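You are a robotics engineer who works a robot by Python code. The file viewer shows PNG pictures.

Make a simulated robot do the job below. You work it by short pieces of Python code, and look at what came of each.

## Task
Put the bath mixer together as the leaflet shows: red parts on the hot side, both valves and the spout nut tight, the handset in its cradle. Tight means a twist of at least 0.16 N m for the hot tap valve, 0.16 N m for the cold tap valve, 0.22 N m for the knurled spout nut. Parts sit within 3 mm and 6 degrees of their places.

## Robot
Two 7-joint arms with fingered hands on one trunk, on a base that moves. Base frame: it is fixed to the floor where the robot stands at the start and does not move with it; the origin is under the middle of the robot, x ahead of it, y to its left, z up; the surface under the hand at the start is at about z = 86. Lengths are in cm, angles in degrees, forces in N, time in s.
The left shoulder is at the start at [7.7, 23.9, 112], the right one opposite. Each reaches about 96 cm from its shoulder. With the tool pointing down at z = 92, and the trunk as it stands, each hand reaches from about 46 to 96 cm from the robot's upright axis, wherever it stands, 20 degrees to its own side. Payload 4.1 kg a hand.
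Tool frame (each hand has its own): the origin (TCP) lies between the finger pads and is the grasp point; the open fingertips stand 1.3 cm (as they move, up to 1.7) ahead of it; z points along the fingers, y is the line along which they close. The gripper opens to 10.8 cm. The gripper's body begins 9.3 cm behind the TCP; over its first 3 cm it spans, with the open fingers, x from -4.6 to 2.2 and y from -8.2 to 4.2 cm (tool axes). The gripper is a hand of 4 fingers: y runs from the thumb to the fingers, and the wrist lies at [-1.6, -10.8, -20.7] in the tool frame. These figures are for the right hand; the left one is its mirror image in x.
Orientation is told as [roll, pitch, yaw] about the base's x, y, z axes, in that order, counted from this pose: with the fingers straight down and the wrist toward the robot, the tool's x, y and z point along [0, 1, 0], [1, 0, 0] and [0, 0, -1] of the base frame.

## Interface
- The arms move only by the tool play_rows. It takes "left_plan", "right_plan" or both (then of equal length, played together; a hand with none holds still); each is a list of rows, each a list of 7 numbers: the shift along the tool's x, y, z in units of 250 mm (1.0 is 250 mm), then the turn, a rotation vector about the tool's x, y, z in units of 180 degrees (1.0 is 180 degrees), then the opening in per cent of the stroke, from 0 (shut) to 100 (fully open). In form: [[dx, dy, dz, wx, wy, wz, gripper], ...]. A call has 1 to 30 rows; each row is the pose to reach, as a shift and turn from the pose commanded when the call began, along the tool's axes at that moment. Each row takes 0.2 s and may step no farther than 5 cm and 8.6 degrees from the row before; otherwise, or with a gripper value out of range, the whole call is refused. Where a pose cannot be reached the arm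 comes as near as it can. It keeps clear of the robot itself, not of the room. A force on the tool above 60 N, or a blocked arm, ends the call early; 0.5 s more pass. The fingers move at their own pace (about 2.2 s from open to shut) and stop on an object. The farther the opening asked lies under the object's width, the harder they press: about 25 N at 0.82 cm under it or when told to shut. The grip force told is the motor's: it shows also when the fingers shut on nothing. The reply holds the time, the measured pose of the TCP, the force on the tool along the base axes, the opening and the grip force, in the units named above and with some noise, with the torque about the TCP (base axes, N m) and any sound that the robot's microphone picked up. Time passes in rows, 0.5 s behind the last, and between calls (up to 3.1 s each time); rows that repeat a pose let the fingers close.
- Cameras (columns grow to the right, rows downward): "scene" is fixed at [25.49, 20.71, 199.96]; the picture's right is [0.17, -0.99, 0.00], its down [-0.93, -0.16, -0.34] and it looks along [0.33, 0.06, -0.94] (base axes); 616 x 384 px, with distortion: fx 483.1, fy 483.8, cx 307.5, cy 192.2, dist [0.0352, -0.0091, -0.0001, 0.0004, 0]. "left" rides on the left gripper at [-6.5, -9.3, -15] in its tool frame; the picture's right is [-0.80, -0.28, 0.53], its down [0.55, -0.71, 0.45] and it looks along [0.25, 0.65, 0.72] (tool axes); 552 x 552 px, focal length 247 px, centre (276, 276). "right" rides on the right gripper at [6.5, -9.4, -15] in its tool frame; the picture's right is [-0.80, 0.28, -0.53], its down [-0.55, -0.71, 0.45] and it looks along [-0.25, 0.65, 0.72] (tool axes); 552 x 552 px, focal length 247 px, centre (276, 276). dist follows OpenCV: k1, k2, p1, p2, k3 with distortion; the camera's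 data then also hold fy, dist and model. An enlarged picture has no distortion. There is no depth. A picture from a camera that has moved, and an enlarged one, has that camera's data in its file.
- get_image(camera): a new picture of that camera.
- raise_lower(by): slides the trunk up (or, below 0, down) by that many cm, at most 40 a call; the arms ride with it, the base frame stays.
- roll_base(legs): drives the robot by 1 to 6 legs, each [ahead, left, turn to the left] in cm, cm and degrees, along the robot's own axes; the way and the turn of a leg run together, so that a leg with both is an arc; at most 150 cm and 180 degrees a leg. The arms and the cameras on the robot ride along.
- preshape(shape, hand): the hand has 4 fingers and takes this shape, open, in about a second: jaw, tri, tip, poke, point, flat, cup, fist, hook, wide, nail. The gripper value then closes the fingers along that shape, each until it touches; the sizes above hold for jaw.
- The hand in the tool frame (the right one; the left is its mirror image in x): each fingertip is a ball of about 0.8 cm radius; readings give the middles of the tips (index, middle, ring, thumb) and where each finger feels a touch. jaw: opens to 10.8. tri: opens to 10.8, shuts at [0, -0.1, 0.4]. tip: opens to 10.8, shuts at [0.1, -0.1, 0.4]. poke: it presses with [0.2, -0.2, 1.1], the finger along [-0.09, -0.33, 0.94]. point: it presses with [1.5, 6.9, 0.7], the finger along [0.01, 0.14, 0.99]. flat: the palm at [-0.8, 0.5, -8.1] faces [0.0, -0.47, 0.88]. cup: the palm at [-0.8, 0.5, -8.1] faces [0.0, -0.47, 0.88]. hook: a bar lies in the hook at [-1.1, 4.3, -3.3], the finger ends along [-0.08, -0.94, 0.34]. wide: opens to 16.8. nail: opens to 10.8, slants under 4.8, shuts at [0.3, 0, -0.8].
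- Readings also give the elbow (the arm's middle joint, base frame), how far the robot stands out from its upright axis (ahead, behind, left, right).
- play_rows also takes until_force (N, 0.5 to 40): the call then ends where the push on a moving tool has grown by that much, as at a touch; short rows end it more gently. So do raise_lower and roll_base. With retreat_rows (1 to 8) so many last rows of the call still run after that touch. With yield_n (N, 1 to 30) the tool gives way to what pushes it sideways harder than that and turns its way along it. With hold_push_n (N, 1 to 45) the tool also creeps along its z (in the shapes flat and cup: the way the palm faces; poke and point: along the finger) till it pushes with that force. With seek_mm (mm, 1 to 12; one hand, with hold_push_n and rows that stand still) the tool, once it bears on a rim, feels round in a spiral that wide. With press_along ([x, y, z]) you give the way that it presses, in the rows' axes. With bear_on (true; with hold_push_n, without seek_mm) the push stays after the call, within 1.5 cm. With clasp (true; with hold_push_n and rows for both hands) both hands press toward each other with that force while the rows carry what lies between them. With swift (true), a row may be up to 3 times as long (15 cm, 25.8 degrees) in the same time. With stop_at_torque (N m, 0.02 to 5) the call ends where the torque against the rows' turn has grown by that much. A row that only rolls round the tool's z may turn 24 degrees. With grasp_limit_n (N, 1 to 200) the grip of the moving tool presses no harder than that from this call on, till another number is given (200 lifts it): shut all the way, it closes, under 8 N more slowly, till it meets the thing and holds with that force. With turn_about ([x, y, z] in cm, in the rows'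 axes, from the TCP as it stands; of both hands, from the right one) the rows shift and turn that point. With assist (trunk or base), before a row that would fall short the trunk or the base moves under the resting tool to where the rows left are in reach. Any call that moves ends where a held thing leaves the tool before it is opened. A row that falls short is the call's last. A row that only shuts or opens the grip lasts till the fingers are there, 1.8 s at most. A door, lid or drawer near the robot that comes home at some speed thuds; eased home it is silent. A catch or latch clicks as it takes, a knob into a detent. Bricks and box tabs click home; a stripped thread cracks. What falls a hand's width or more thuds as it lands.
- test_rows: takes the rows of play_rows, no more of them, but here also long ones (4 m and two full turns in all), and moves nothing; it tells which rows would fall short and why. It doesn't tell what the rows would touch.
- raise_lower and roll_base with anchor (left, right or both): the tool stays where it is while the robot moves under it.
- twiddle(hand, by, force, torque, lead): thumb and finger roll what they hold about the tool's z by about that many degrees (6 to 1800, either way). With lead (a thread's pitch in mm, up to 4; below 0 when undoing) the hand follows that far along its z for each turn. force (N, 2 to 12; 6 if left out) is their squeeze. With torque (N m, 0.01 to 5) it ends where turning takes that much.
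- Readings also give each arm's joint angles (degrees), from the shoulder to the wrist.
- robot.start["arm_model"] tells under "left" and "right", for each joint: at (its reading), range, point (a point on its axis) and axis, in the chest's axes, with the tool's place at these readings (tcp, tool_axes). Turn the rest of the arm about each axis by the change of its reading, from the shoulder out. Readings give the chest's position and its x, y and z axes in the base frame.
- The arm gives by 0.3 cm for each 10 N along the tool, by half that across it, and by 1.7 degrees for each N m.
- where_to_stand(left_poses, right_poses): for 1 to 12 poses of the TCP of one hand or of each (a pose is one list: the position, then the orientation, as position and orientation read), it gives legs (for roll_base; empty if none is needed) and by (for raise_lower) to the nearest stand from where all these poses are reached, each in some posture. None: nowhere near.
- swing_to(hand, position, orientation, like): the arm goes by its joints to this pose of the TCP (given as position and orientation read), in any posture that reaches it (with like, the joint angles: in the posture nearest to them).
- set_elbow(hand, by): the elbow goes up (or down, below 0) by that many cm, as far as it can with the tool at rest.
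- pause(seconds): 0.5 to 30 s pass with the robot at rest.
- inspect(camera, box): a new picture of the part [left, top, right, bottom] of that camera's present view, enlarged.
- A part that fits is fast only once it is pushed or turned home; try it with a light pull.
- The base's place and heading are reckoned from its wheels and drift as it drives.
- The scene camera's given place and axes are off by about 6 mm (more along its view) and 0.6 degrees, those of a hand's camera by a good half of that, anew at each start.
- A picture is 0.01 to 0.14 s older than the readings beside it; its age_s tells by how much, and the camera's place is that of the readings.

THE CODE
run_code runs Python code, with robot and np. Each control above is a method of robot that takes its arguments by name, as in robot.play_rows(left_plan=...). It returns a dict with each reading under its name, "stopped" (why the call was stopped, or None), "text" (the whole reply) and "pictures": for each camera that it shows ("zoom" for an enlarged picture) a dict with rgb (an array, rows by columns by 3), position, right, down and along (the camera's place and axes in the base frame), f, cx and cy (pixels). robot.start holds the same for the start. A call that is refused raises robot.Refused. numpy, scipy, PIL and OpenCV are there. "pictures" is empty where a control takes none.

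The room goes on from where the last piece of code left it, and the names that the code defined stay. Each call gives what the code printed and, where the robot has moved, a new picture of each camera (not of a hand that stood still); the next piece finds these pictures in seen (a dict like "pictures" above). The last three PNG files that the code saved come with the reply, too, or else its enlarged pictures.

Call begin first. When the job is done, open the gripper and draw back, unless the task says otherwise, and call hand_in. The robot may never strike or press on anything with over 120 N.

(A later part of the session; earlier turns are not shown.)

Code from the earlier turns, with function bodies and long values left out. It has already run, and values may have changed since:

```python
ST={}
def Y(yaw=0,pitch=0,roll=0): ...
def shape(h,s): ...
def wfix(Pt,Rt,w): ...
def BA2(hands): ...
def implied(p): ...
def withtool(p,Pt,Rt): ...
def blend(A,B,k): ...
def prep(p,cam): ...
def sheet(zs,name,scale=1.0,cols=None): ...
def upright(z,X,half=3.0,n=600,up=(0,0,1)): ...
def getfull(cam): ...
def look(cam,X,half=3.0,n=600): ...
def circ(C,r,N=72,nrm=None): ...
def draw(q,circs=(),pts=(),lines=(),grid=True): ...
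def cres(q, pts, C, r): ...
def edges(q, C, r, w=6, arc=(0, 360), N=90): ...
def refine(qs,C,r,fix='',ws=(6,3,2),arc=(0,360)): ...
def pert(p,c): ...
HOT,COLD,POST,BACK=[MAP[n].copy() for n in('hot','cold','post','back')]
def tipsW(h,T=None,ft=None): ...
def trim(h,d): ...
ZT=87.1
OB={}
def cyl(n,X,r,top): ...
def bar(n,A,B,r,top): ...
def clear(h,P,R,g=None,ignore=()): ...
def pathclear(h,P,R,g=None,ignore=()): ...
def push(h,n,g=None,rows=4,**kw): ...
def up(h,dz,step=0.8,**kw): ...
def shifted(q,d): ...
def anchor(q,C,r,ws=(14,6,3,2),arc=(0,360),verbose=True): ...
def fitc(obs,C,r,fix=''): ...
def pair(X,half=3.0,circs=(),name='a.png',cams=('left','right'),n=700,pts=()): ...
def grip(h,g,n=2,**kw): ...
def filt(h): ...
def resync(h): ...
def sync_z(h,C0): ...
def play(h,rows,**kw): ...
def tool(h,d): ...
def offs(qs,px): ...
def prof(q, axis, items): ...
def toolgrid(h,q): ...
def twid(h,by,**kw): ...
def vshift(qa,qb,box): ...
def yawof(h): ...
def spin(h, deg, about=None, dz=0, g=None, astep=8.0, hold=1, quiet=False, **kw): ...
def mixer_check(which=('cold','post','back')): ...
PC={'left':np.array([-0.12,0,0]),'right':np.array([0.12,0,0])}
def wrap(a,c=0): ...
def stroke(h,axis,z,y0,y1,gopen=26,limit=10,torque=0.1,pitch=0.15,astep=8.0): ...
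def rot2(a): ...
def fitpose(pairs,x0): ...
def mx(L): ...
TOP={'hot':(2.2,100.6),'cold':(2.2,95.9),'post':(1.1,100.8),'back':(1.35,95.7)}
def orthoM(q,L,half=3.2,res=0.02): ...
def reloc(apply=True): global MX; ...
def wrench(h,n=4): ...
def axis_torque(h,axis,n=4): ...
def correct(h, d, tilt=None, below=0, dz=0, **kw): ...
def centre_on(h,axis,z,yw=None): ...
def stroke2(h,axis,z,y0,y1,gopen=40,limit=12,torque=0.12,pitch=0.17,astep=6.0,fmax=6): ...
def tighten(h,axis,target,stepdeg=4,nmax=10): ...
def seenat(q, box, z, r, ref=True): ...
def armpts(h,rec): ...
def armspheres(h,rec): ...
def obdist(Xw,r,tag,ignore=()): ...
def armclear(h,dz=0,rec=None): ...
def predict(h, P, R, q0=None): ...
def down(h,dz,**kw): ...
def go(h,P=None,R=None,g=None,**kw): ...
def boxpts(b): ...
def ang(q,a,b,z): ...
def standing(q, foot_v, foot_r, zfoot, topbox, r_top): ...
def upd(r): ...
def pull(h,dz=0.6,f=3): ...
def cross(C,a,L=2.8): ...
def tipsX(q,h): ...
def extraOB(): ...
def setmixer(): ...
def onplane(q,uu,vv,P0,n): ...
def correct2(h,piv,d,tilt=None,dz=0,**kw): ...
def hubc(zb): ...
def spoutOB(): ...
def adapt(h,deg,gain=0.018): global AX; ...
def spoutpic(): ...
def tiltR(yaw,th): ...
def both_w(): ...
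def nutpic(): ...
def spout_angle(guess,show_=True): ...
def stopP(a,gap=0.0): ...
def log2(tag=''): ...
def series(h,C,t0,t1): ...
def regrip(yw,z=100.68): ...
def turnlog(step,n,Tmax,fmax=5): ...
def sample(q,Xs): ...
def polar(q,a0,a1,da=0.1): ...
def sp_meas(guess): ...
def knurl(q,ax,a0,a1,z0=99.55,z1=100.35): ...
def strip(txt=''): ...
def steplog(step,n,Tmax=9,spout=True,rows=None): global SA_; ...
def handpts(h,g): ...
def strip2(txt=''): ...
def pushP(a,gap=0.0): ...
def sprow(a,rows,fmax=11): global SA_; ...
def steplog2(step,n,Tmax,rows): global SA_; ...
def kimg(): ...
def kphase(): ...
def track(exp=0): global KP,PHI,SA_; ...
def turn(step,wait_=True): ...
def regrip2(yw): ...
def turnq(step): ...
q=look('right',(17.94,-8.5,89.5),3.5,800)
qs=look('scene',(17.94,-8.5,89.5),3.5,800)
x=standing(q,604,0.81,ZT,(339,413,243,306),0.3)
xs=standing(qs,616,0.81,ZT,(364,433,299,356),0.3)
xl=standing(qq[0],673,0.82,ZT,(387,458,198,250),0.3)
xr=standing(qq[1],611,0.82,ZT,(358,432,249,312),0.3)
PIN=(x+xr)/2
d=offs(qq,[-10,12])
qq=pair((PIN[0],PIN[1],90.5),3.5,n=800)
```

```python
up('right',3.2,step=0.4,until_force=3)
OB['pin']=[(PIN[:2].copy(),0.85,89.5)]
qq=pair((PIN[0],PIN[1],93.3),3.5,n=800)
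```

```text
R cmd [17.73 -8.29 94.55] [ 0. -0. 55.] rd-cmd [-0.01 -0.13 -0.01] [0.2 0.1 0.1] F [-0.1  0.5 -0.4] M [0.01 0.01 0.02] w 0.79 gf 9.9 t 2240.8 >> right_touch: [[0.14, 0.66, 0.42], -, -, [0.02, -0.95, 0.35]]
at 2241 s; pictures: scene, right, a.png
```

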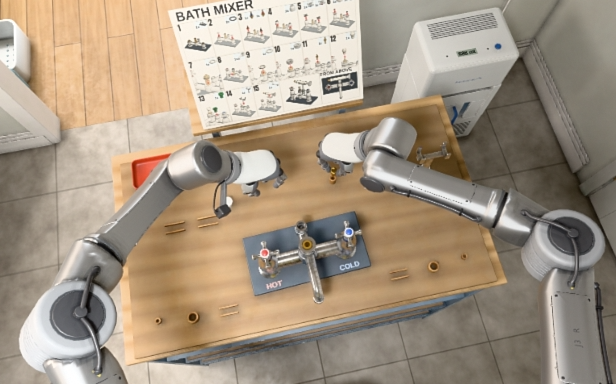

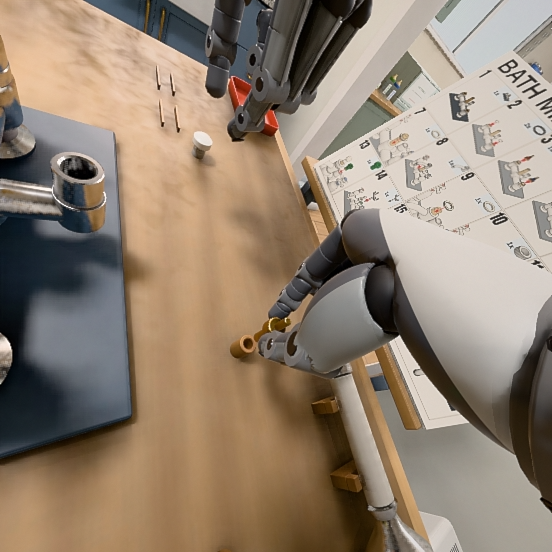

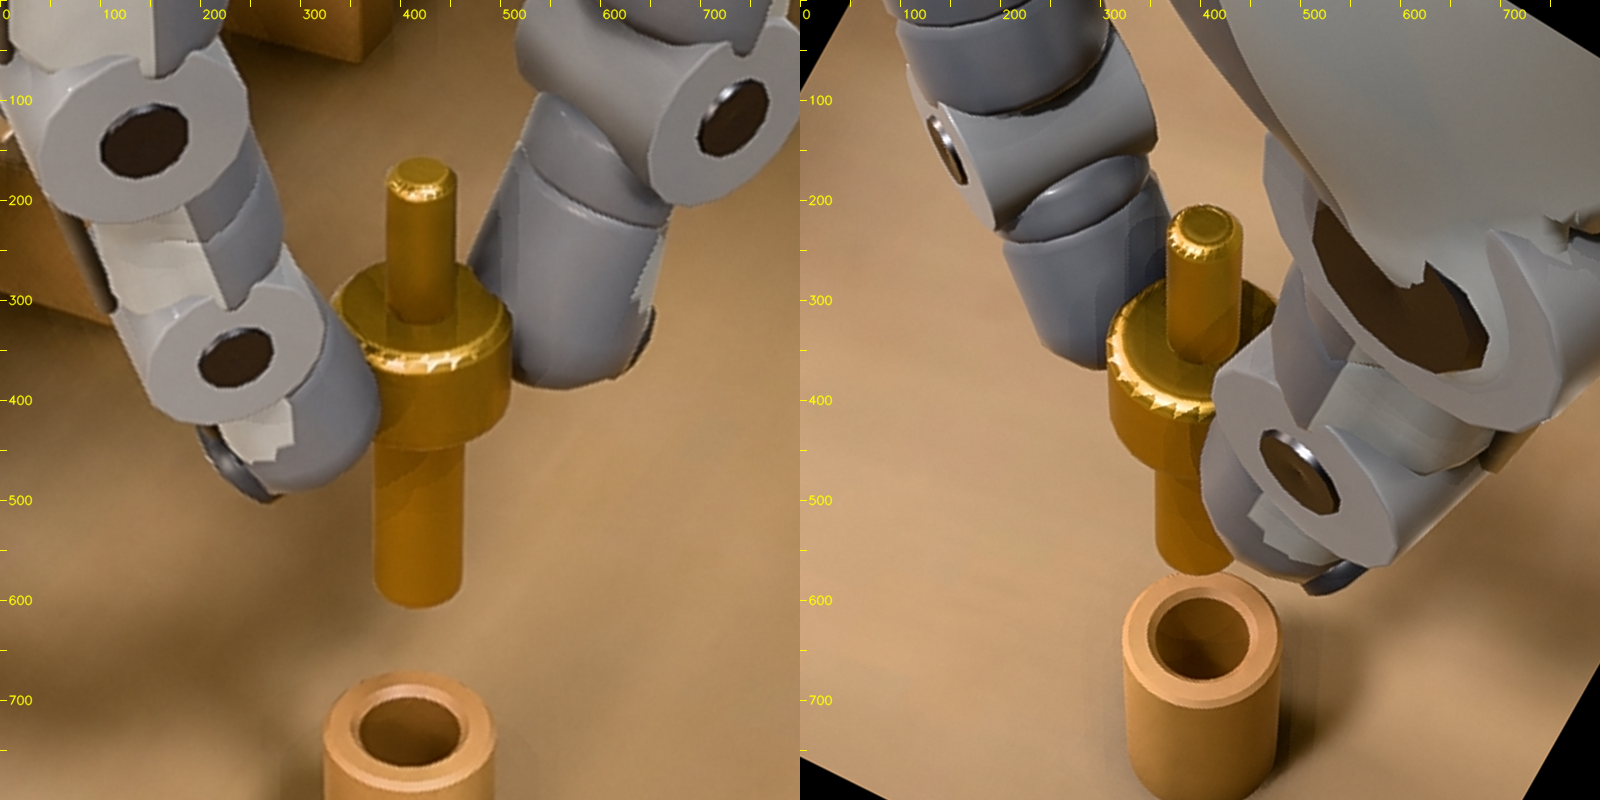

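```python
go('left',(14,16,106),Y(-62)); go('left',(5,21,103),Y(-62))
go('right',(17.7,-8.3,108.5),Y(55))
go('right',(6,-4,108.5),Y(50))
ql=look('left',POST,2.5,700); qr=look('right',POST,2.5,700)
Cl,rl,el=refine([ql],POST.copy()+[0,0,0.04],0.577,fix='z',ws=(8,4,2)); Cr,rr,er=refine([qr],POST.copy()+[0,0,0.04],0.577,fix='z',ws=(8,4,2))
print(Cl,rl,el,Cr,rr,er)
sheet([draw(ql,[(Cl,rl)]),draw(qr,[(Cr,rr)])],'a.png')
print(clear('right',np.r_[POST[:2],102.0],Y(50),g=8,ignore=('post',)))
```

```text
L cmd [ 14.01  15.96 105.97] [  0.   0. -62.] rd-cmd [ 0.05 -0.18 -0.15] [-0.   0.   0.1] F [-0.2  0.7  0.2] M [ 0.01 -0.03 -0.02] w 2.99 gf 0.0 t 2242.1 >> right_touch: [[0.08, 0.71, 0.5], -, -, [-0.01, -0.91, 0.29]]
 L cmd [  5.03  20.99 103.03] [  0.  -0. -62.] rd-cmd [ 0.15 -0.03  0.15] [-0.1 -0.  -0. ] F [ 0.1 -1.1 -0.4] M [0.02 0.02 0.  ] w 2.99 gf 0.1 t 2243.3 >> right_touch: [[0.15, 0.73, 0.51], -, -, [-0.09, -0.88, 0.34]]
 R cmd [ 17.69  -8.31 108.51] [ 0.  0. 55.] rd-cmd [-0.07 -0.08  0.15] [0.1 0.2 0.1] F [0.1 0.4 0.2] M [-0.02  0.02  0.01] w 0.79 gf 10.2 t 2244.8 >> right_touch: [[0.16, 0.76, 0.58], -, -, [-0.04, -0.9, 0.41]]
 R cmd [  5.99  -4.01 108.5 ] [-0.  0. 50.] rd-cmd [-0.1  -0.09 -0.03] [-0.1  0.1  0.1] F [-0.1 -0.3 -0.9] M [-0.03  0.01 -0.03] w 0.95 gf 10.0 t 2246.3 >> right_touch: [[0.07, 0.84, 0.51], -, -, [-0.03, -0.8, 0.32]]
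[ -0.53   1.66 100.83] 0.5753255513100981 0.0017056141623750971 [ -0.42   1.54 100.83] 0.5776272113493557 0.001748982385803149
[(1.35, 'spout', 'thumb'), (3.48, 'cold', 'thumb1'), (3.54, 'hot', 'index1')]
at 2246 s; pictures: scene, right, left, a.png
```

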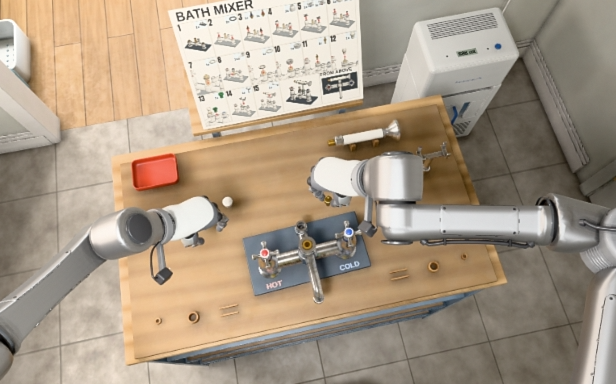

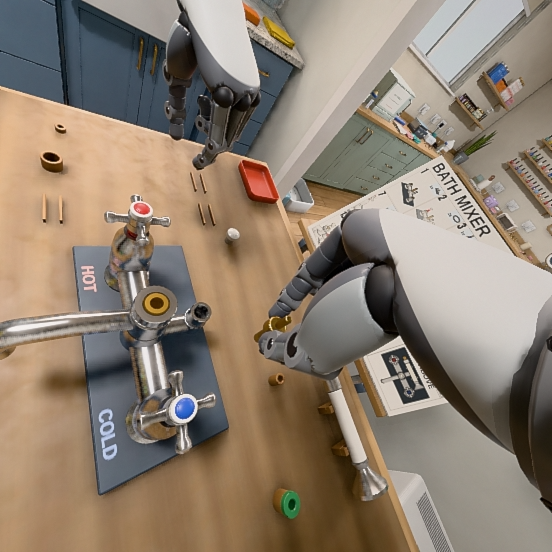

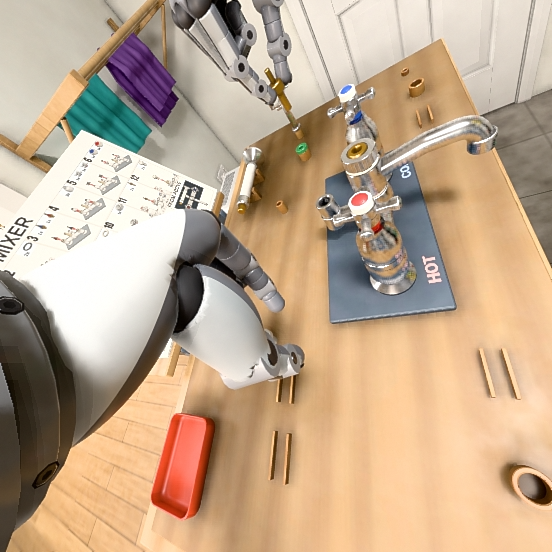

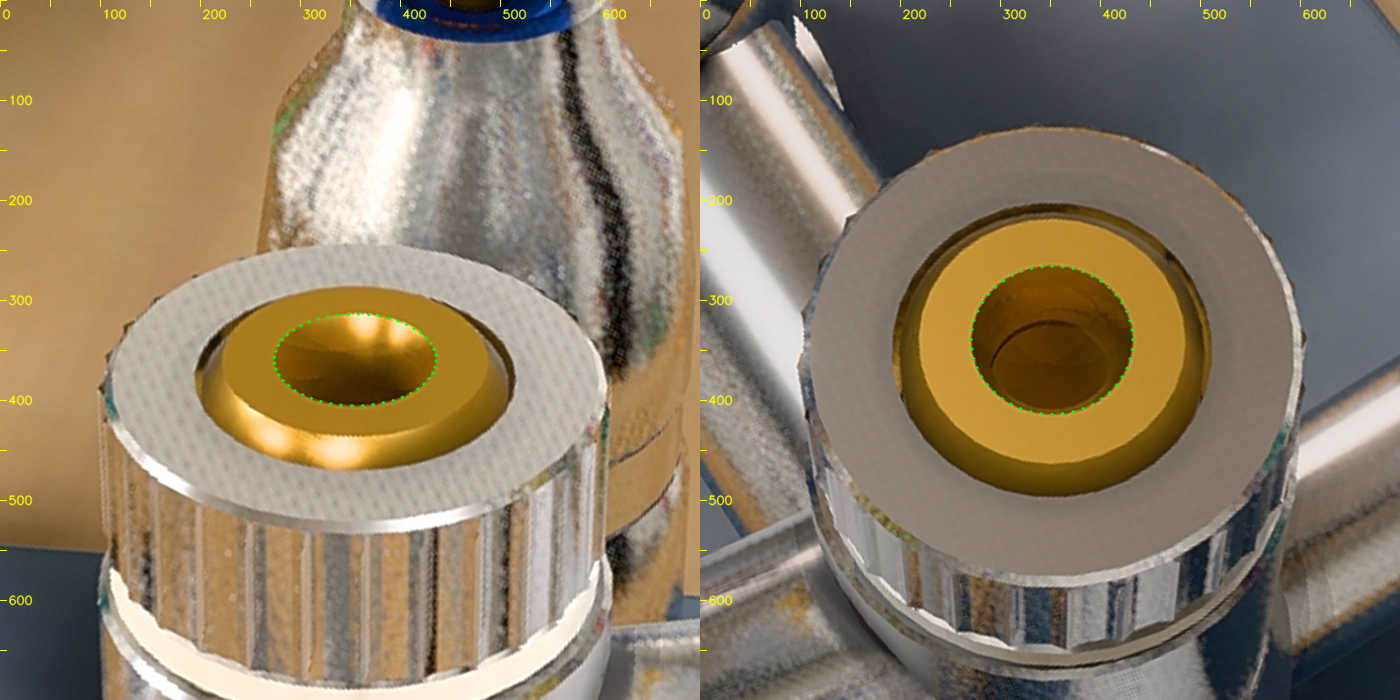

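```python
go('right',(-0.43,1.54,108.5),Y(50))
go('right',(-0.43,1.54,104.6),Y(50),step=1.0)
qq=pair((-0.45,1.56,102.6),3.2,n=800)
```

```text
R cmd [ -0.43   1.53 108.5 ] [-0.  0. 50.] rd-cmd [ 0.01 -0.07 -0.05] [-0.1  0.1  0.1] F [-0.5 -0.  -0.6] M [-0.03 -0.01  0.02] w 0.88 gf 10.1 t 2247.6 >> right_touch: [[0.16, 0.73, 0.54], -, -, [0.0, -0.85, 0.24]]
 R cmd [ -0.42   1.53 104.6 ] [-0.  0. 50.] rd-cmd [ 0.08 -0.13  0.02] [-0.1  0.1  0.2] F [ 0.3 -0.3 -0.9] M [-0.03 -0.03 -0.03] w 0.85 gf 9.9 t 2249.8 >> right_touch: [[0.13, 0.78, 0.47], -, -, [-0.05, -0.79, 0.32]]
at 2250 s; pictures: scene, right, a.png
```

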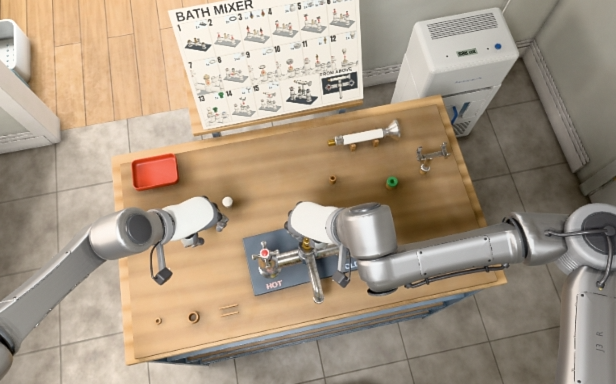

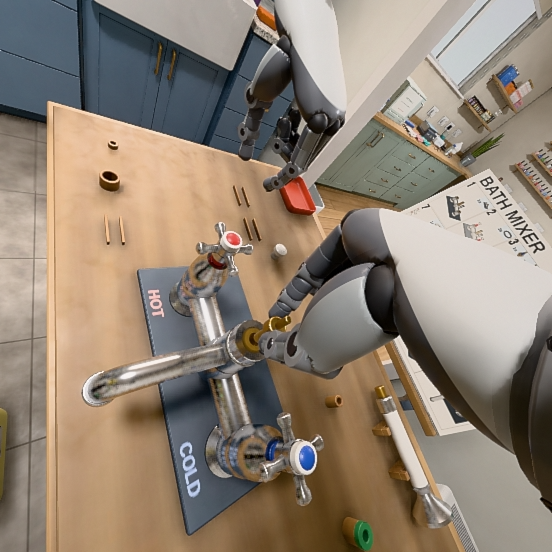

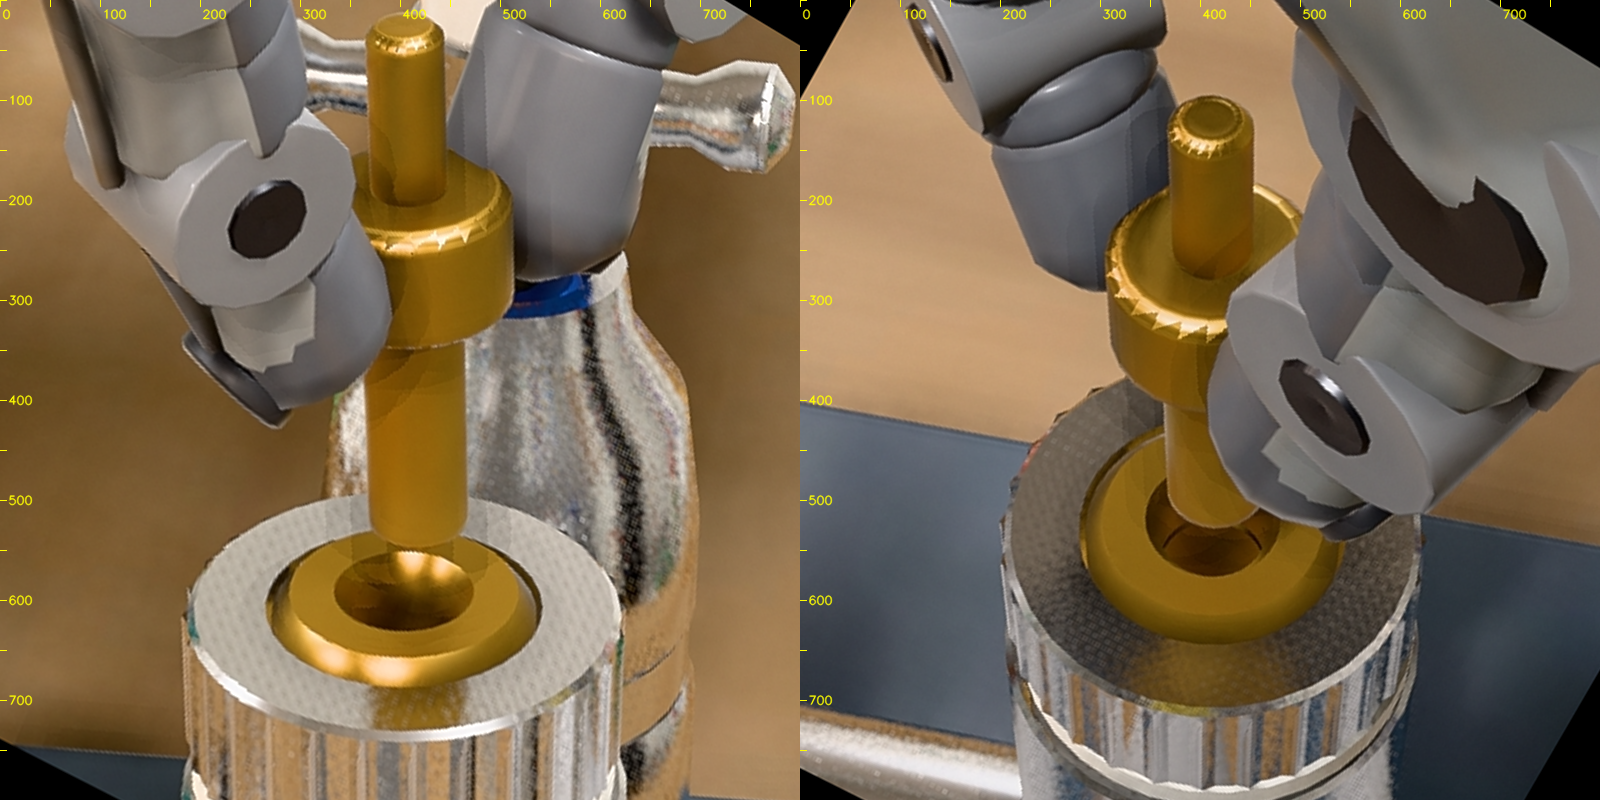

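```python
d=offs(qq,[14,3]); t=offs(qq,[-12.5,-5])/4.2; print(d,t)
correct('right',d,t,below=3.15)
down('right',1.6,step=0.1,until=2.5)
qq=pair((-0.45,1.56,102.0),3.2,n=800)
```

```text
[-0.1  -0.05  0.  ] [0.02 0.02 0.  ]
 R cmd [ -0.39   1.53 104.6 ] [-0.4 -1.5 50. ] rd-cmd [ 0.1  -0.04  0.17] [ 0.2  0.3 -0.1] F [-0.3 -0.8 -1.5] M [ 0.02 -0.02 -0.02] w 0.85 gf 10.4 t 2251.1 >> right_mean force: [-0.15, -0.02, -0.6] | right_touch: [[0.11, 0.81, 0.55], -, -, [-0.05, -0.75, 0.33]]
down R cmd [ -0.39   1.52 103.  ] [-0.4 -1.5 50. ] rd-cmd [-0.01 -0.16 -0.01] [0.1 0.2 0.1] F [-0.4 -0.1 -0.5] M [ 0.02 -0.01 -0.02] w 0.84 gf 9.7 t 2255.2 >> right_mean force: [-0.02, 0.1, -0.22] | right_touch: [[0.07, 0.79, 0.49], -, -, [-0.02, -0.78, 0.37]]
at 2255 s; pictures: scene, right, a.png
```

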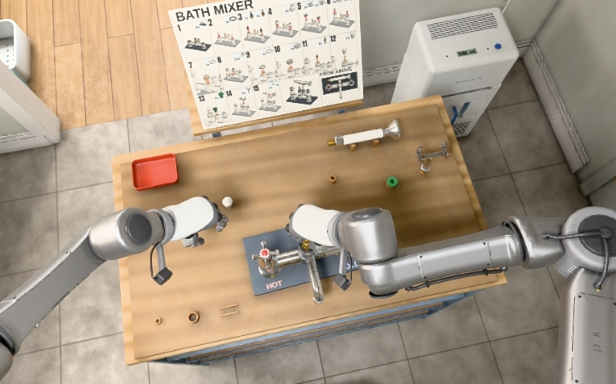

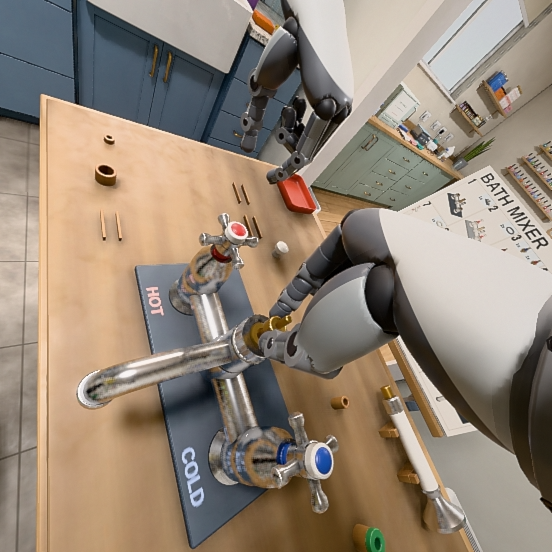

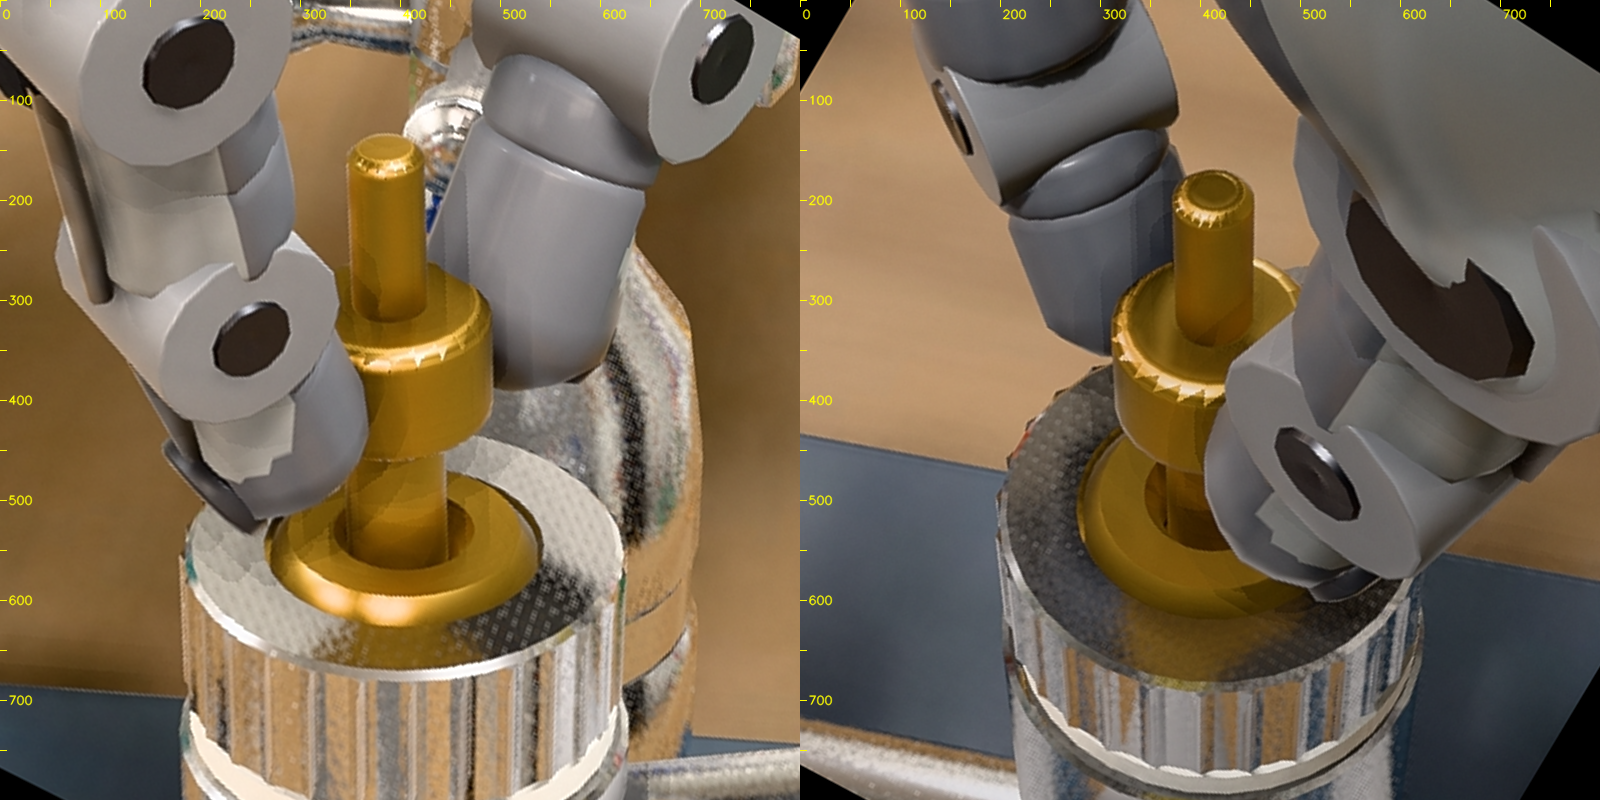

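```python
d=offs(qq,[-12,3]); print(d)
correct('right',d)
down('right',1.3,step=0.08,until=2.5)
qq=pair((-0.45,1.56,101.6),3.2,n=800)
```

```text
[0.1 0.  0. ]
 R cmd [ -0.48   1.51 103.  ] [-0.4 -1.5 50. ] rd-cmd [0.09 0.   0.01] [0.2 0.2 0.1] F [-0.3 -1.3 -0.3] M [ 0.01  0.01 -0.02] w 0.85 gf 10.1 t 2256.3 >> right_mean force: [0.14, 0.02, -0.33] | right_touch: [[0.09, 0.7, 0.53], -, -, [-0.07, -0.74, 0.33]]
down R cmd [ -0.48   1.51 101.99] [-0.4 -1.5 50. ] rd-cmd [ 0.1  -0.09  0.  ] [0.2 0.2 0.1] F [ 0.9 -0.  -0.3] M [ 0.02  0.02 -0.02] w 0.94 gf 10.1 t 2260.1 >> right_touch: [[0.05, 0.72, 0.43], -, -, [0.09, -0.8, 0.3]] | stopped in row 16 (right hand): the force on the tool changed by as much as was asked; the commanded pose now lies on the row's line, as far along as the tool got
at 2260 s; pictures: scene, right, a.png
```

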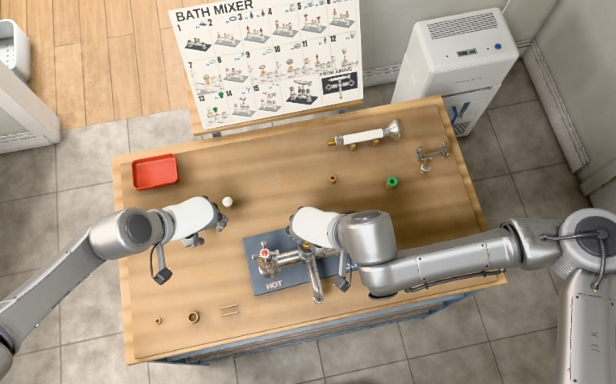

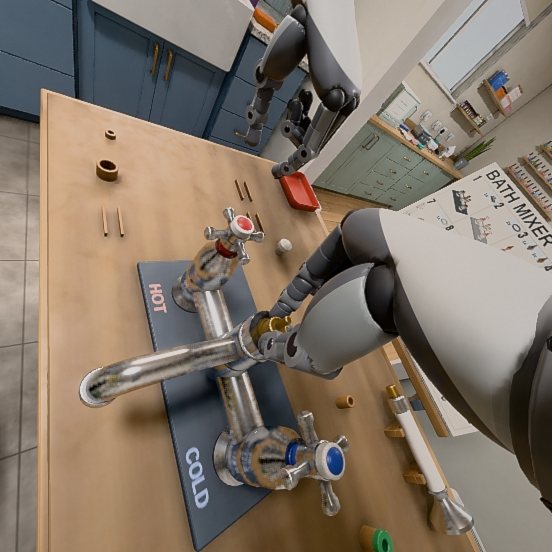

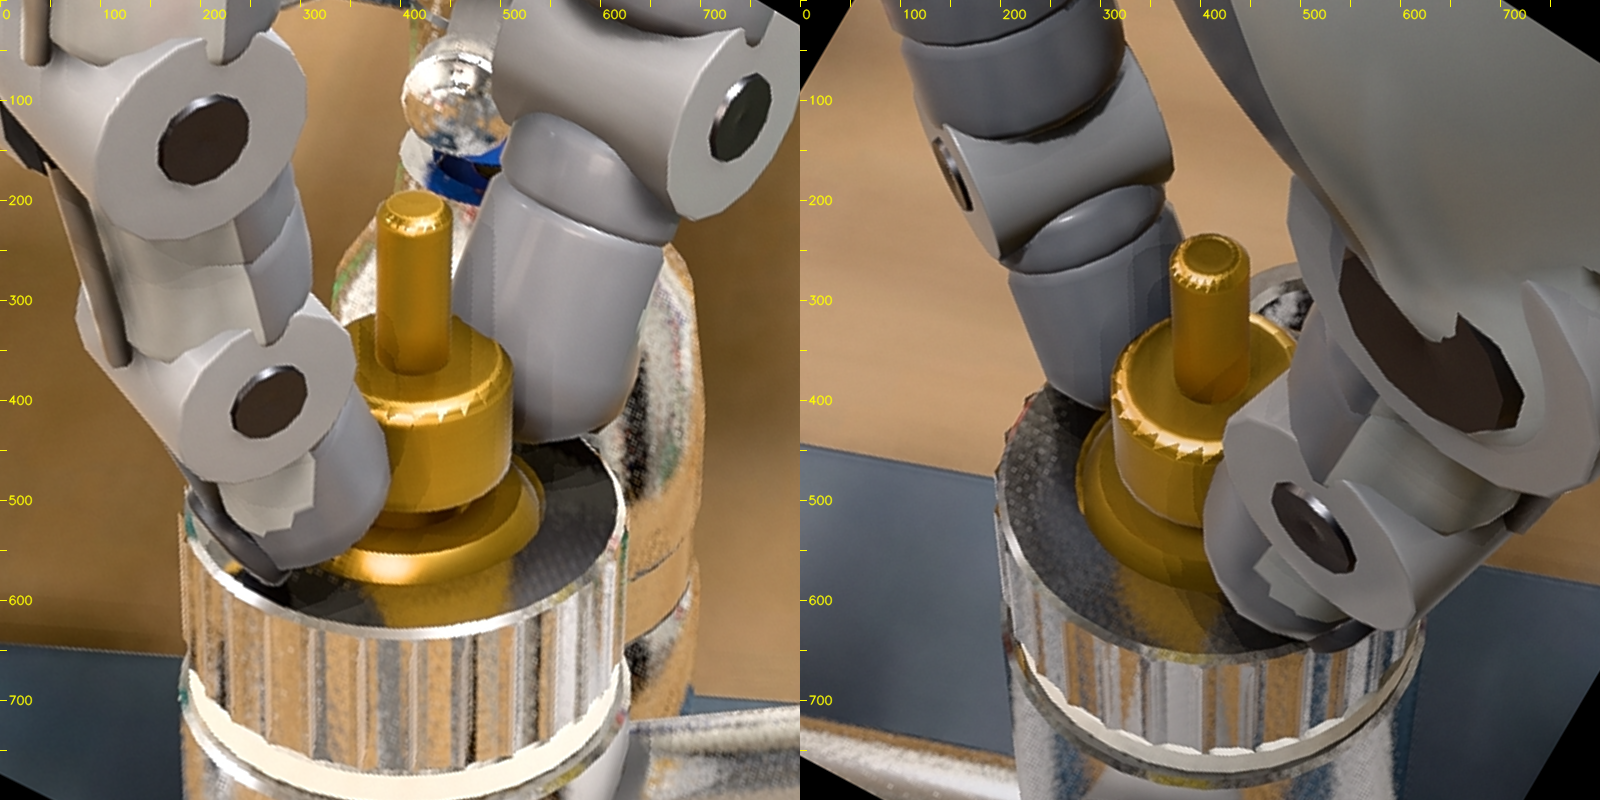

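```python
up('right',0.08,step=0.08)
grip('right',24,2)
up('right',3.0,step=0.5,until_force=3)
qq=pair((-0.45,1.56,101.6),3.2,n=800)
```

```text
R cmd [ -0.48   1.51 102.07] [-0.4 -1.5 50. ] rd-cmd [ 0.02 -0.03  0.08] [0.1 0.2 0.1] F [ 0.   0.  -1.3] M [-0.01 -0.01  0.04] w 0.82 gf 10.3 t 2260.7 >> right_touch: [[0.11, 0.62, 0.48], -, -, [-0.03, -0.76, 0.24]]
grip R cmd [ -0.48   1.51 102.07] [-0.4 -1.5 50. ] rd-cmd [ 0.03 -0.03  0.11] [0.2 0.2 0.1] F [-0.1 -0.1  0.4] M [ 0.03 -0.01  0.01] w 2.37 gf 0.1 t 2262.6 >> right_mean force: [0.2, 0.04, -0.28]
 R cmd [ -0.48   1.5  105.03] [-0.3 -1.5 50. ] rd-cmd [ 0.06 -0.12 -0.02] [ 0.   0.1 -0.1] F [ 0.  -0.4 -0.9] M [-0.02  0.01  0.01] w 2.37 gf 0.1 t 2264.2
at 2264 s; pictures: scene, right, a.png
```

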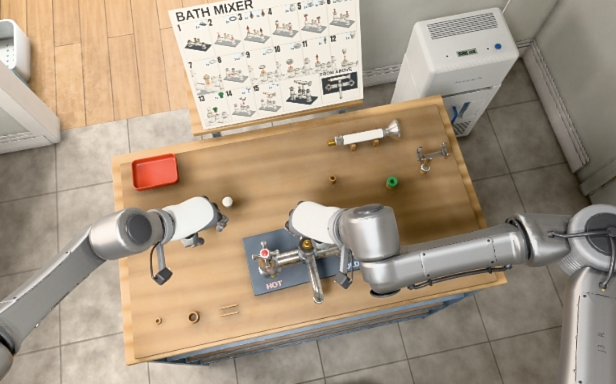

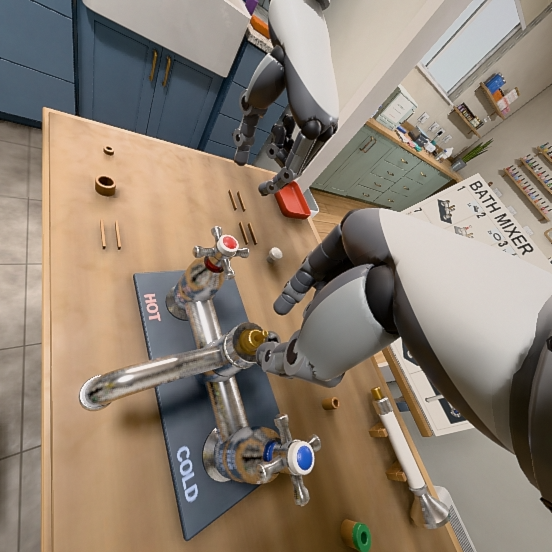

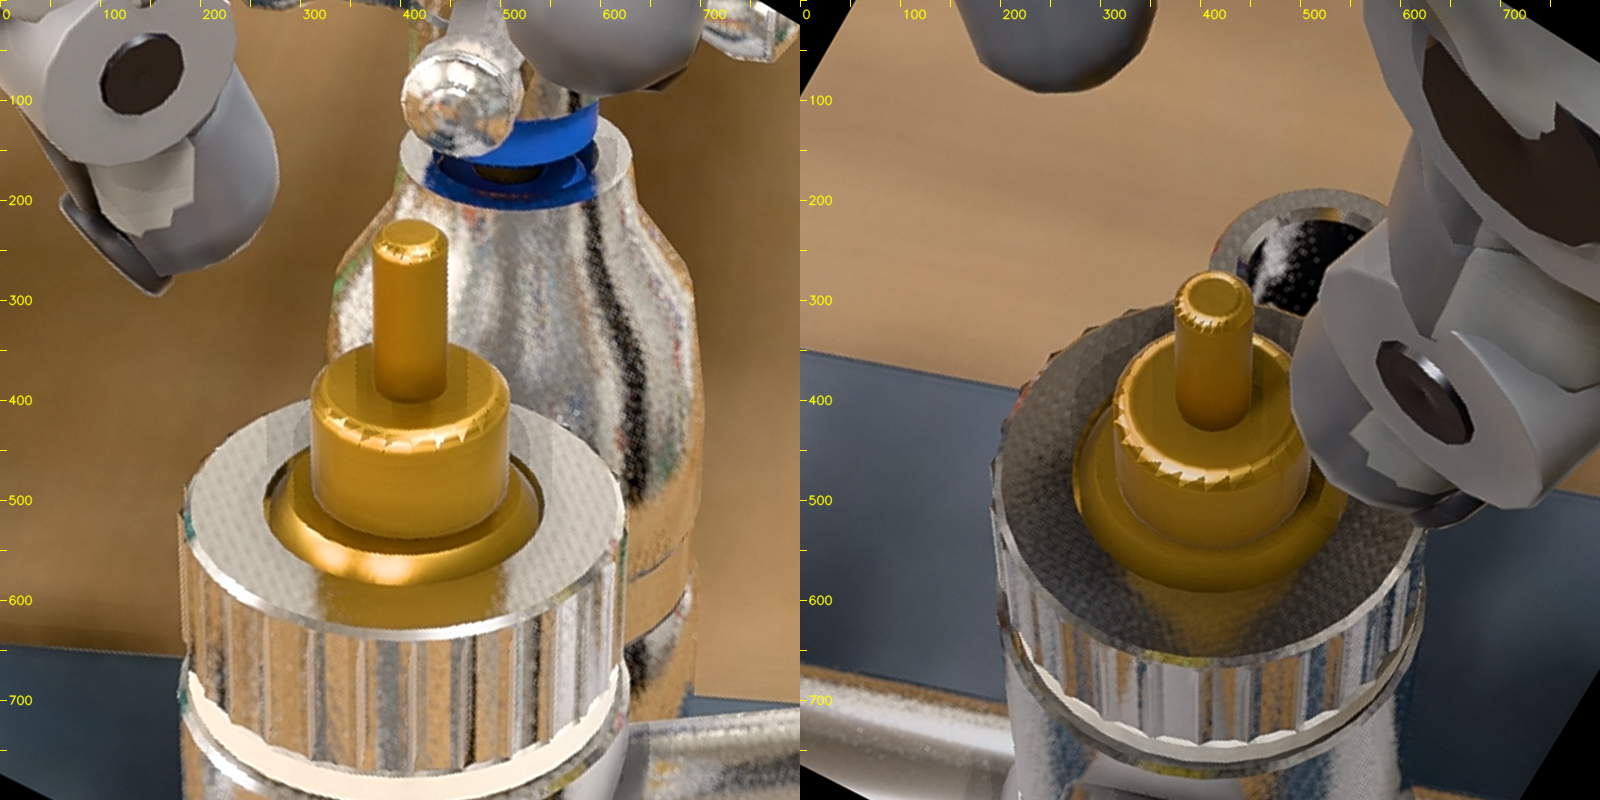

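```python
go('right',(-0.47,1.53,105.6),Y(50),ignore=('post',))
grip('right',0,2,grasp_limit_n=25)
down('right',2.0,step=0.12,until=2.0)
push('right',9,rows=10)
qq=pair((-0.45,1.56,102.2),3.2,n=800)
up('right',3,step=0.6)
```

```text
R cmd [ -0.47   1.53 105.6 ] [ 0.  0. 50.] rd-cmd [0.04 0.06 0.18] [ 0.1 -0.2 -0. ] F [0.1 0.6 0. ] M [-0.04 -0.    0.02] w 2.37 gf 0.1 t 2264.7 
grip R cmd [ -0.47   1.53 105.6 ] [ 0.  0. 50.] rd-cmd [-0.03 -0.16  0.05] [ 0.  -0.1 -0.1] F [ 0.7 -0.5  0. ] M [-0.01  0.    0.02] w 0.0 gf 24.8 t 2266.2 >> right_mean force: [0.04, -0.06, 0.22]
down R cmd [ -0.47   1.53 104.3 ] [ 0.  0. 50.] rd-cmd [-0.07  0.04  0.  ] [ 0.  -0.1 -0.1] F [-0.  -0.6  1. ] M [-0.02  0.01  0.  ] w 0.0 gf 24.7 t 2269.5 >> stopped in row 14 (right hand): the force on the tool changed by as much as was asked; the commanded pose now lies on the row's line, as far along as the tool got
push R cmd [ -0.47   1.53 103.44] [ 0.  0. 50.] rd-cmd [-0.2   0.24  0.  ] [ 0.1 -0.2 -0. ] F [-6.3  3.1  2.1] M [ 0.01  0.04 -0.02] w 0.0 gf 13.4 t 2272.0 >> right_mean force: [-3.42, 0.76, 4.75]
 R cmd [ -0.47   1.52 106.33] [ 0.  0. 50.] rd-cmd [ 0.05 -0.15 -0.07] [-0.   0.  -0.1] F [0.6 0.8 0.3] M [-0.01  0.    0.01] w 0.0 gf 25.0 t 2273.7
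at 2274 s; pictures: scene, right, a.png
```

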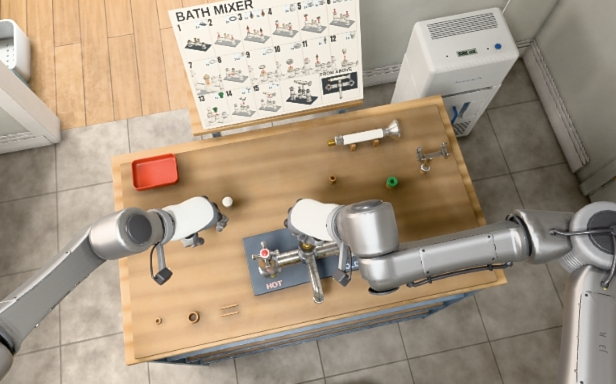

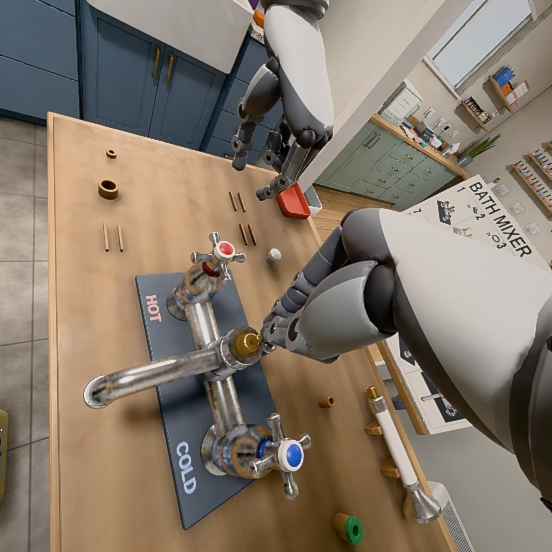

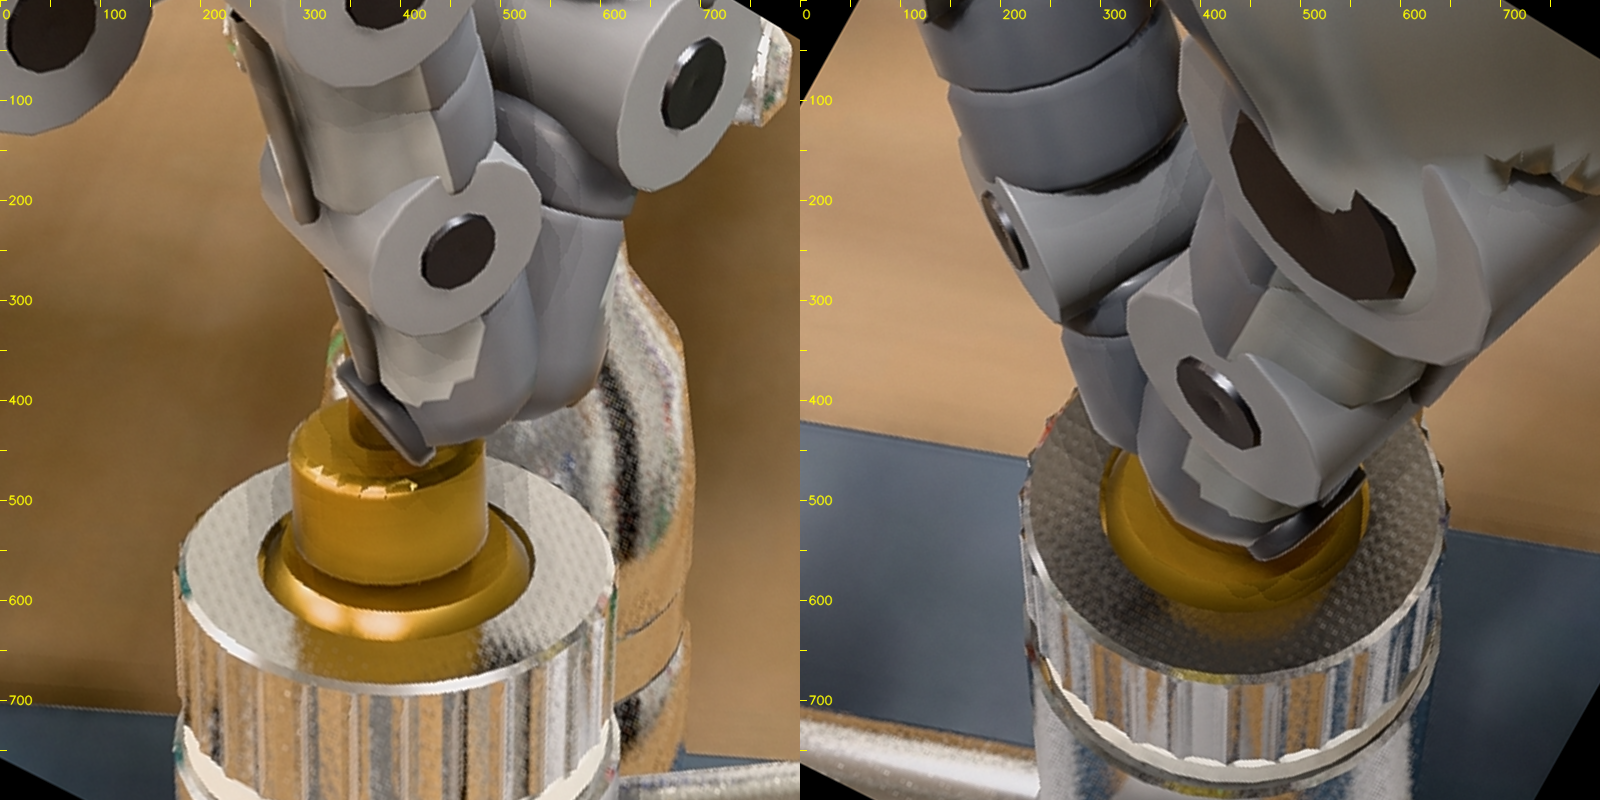

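```python
go('right',(3,-14,109),Y(55),ignore=('post',))
reloc()
qq=pair((-0.45,1.56,101.6),2.6,n=800)
```

```text
R cmd [  2.99 -13.99 108.97] [-0.  0. 55.] rd-cmd [-0.1   0.06 -0.04] [-0.2 -0.1  0.2] F [-0.3  0.   0.3] M [-0.01 -0.02  0.03] w 0.0 gf 25.2 t 2278.3 
  mark H moved [0.003, 0.001] 1.0
  mark C moved [0.003, 0.001] 1.0
  mixer [-0.458, 1.493, 3.11]
at 2279 s; pictures: scene, right, a.png
```

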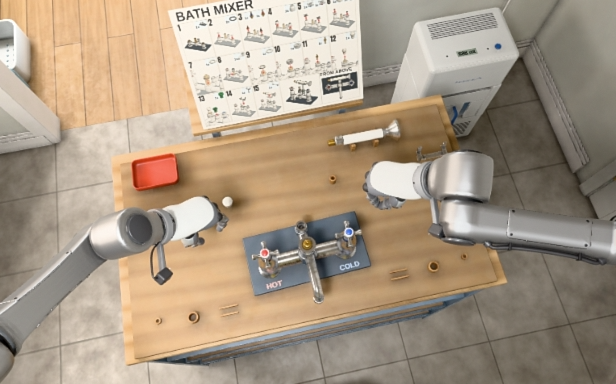

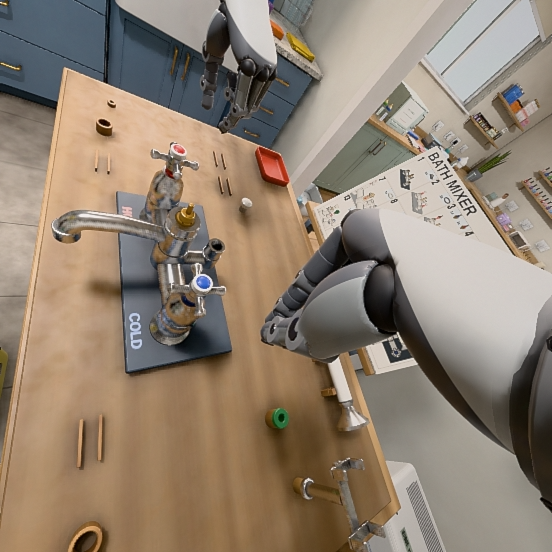

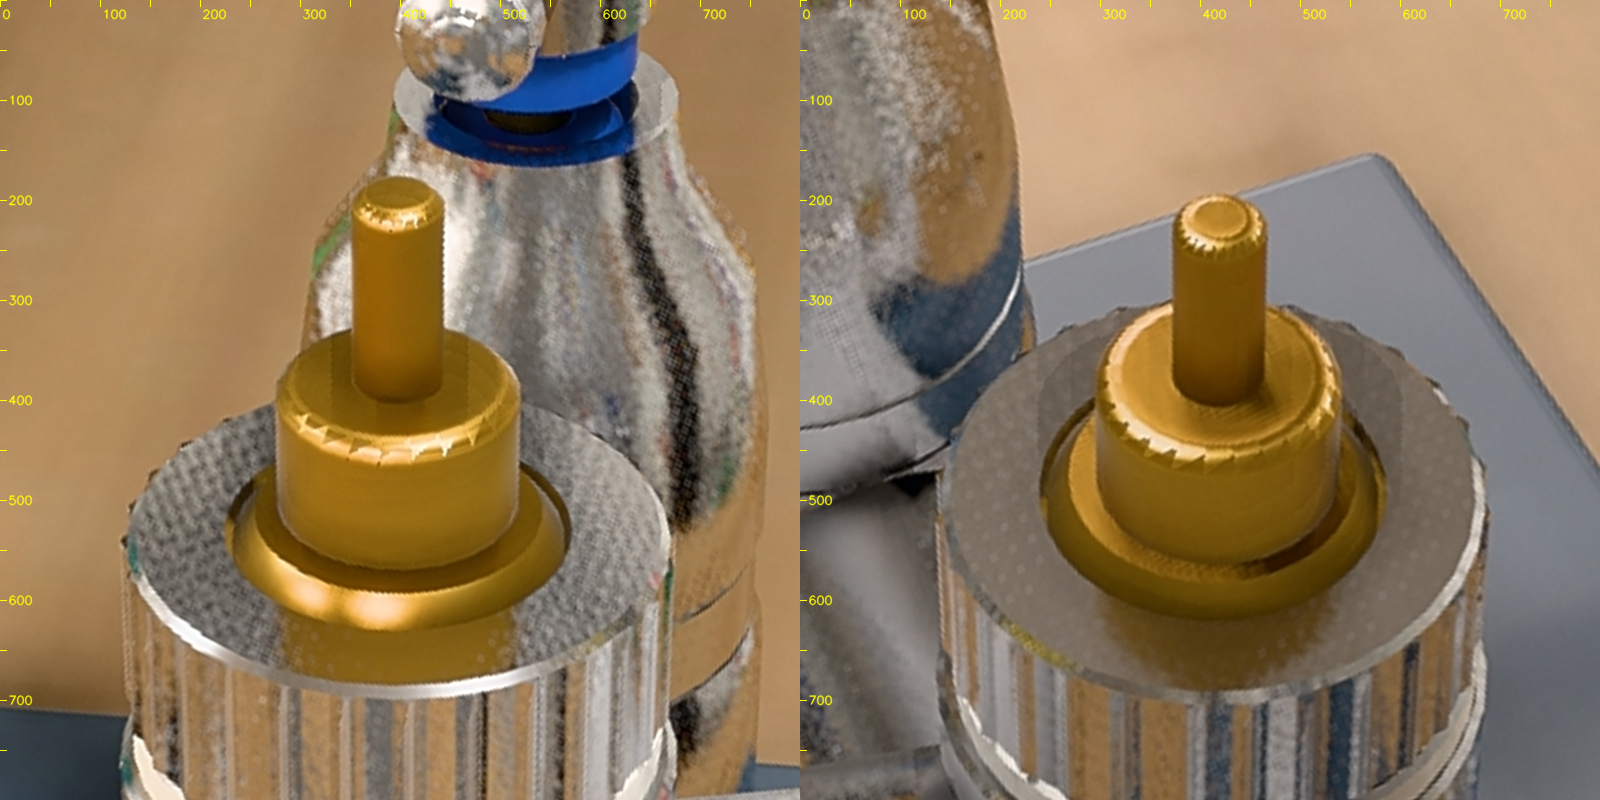

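```python
TOP['post']=(1.85,100.85); setmixer(); spoutOB(); OB['dpin']=[(POST[:2].copy(),0.8,101.85),(POST[:2].copy(),0.3,103.25)]
grip('left',40,1)
go('left',(16.8,17.8,103),Y(-55))
go('left',(16.8,17.8,96),Y(-55))
grip('right',30,1)
go('right',(15,-2,108),Y(75))
go('right',(15,1,101),Y(75))
qq=pair((16.78,17.8,88.7),3.2,n=800)
```

```text
grip L cmd [  5.03  20.99 103.03] [  0.  -0. -62.] rd-cmd [ 0.1  -0.05 -0.01] [-0.1 -0.  -0. ] F [ 0.6 -0.6 -0.3] M [-0.01 -0.02 -0.01] w 4.04 gf 0.1 t 2282.3 >> left_mean force: [0.3, 0.12, -0.19]
 L cmd [ 16.83  17.78 103.  ] [ -0.  -0. -55.] rd-cmd [ 0.17 -0.13  0.03] [-0.1 -0.1 -0.1] F [0.8 0.3 0.8] M [ 0.02 -0.01 -0.01] w 4.04 gf 0.0 t 2283.9 
 L cmd [16.81 17.78 96.  ] [ -0.  -0. -55.] rd-cmd [ 0.04 -0.11  0.02] [-0.2 -0.1 -0.1] F [0.5 0.  0.1] M [0.04 0.01 0.  ] w 4.04 gf 0.1 t 2285.5 
grip R cmd [  2.99 -13.99 108.97] [-0.  0. 55.] rd-cmd [-0.14 -0.15 -0.06] [-0.2 -0.1  0.2] F [0.  0.1 0.4] M [-0.03 -0.01  0.  ] w 3.1 gf 0.2 t 2286.7 >> right_mean force: [0.24, 0.19, -0.17]
 R cmd [ 15.    -1.99 107.95] [-0.  0. 75.] rd-cmd [-0.01  0.12 -0.12] [-0.2 -0.   0.1] F [ 0.2 -0.7  0.1] M [ 0.02 -0.02  0.01] w 3.1 gf 0.0 t 2288.4 
 R cmd [ 15.     1.01 100.99] [-0.  0. 75.] rd-cmd [ 0.04  0.07 -0.03] [-0.2 -0.   0. ] F [0.4 0.7 0.9] M [-0.02 -0.02  0.03] w 3.1 gf 0.1 t 2289.4
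at 2289 s; pictures: scene, right, left, a.png
```

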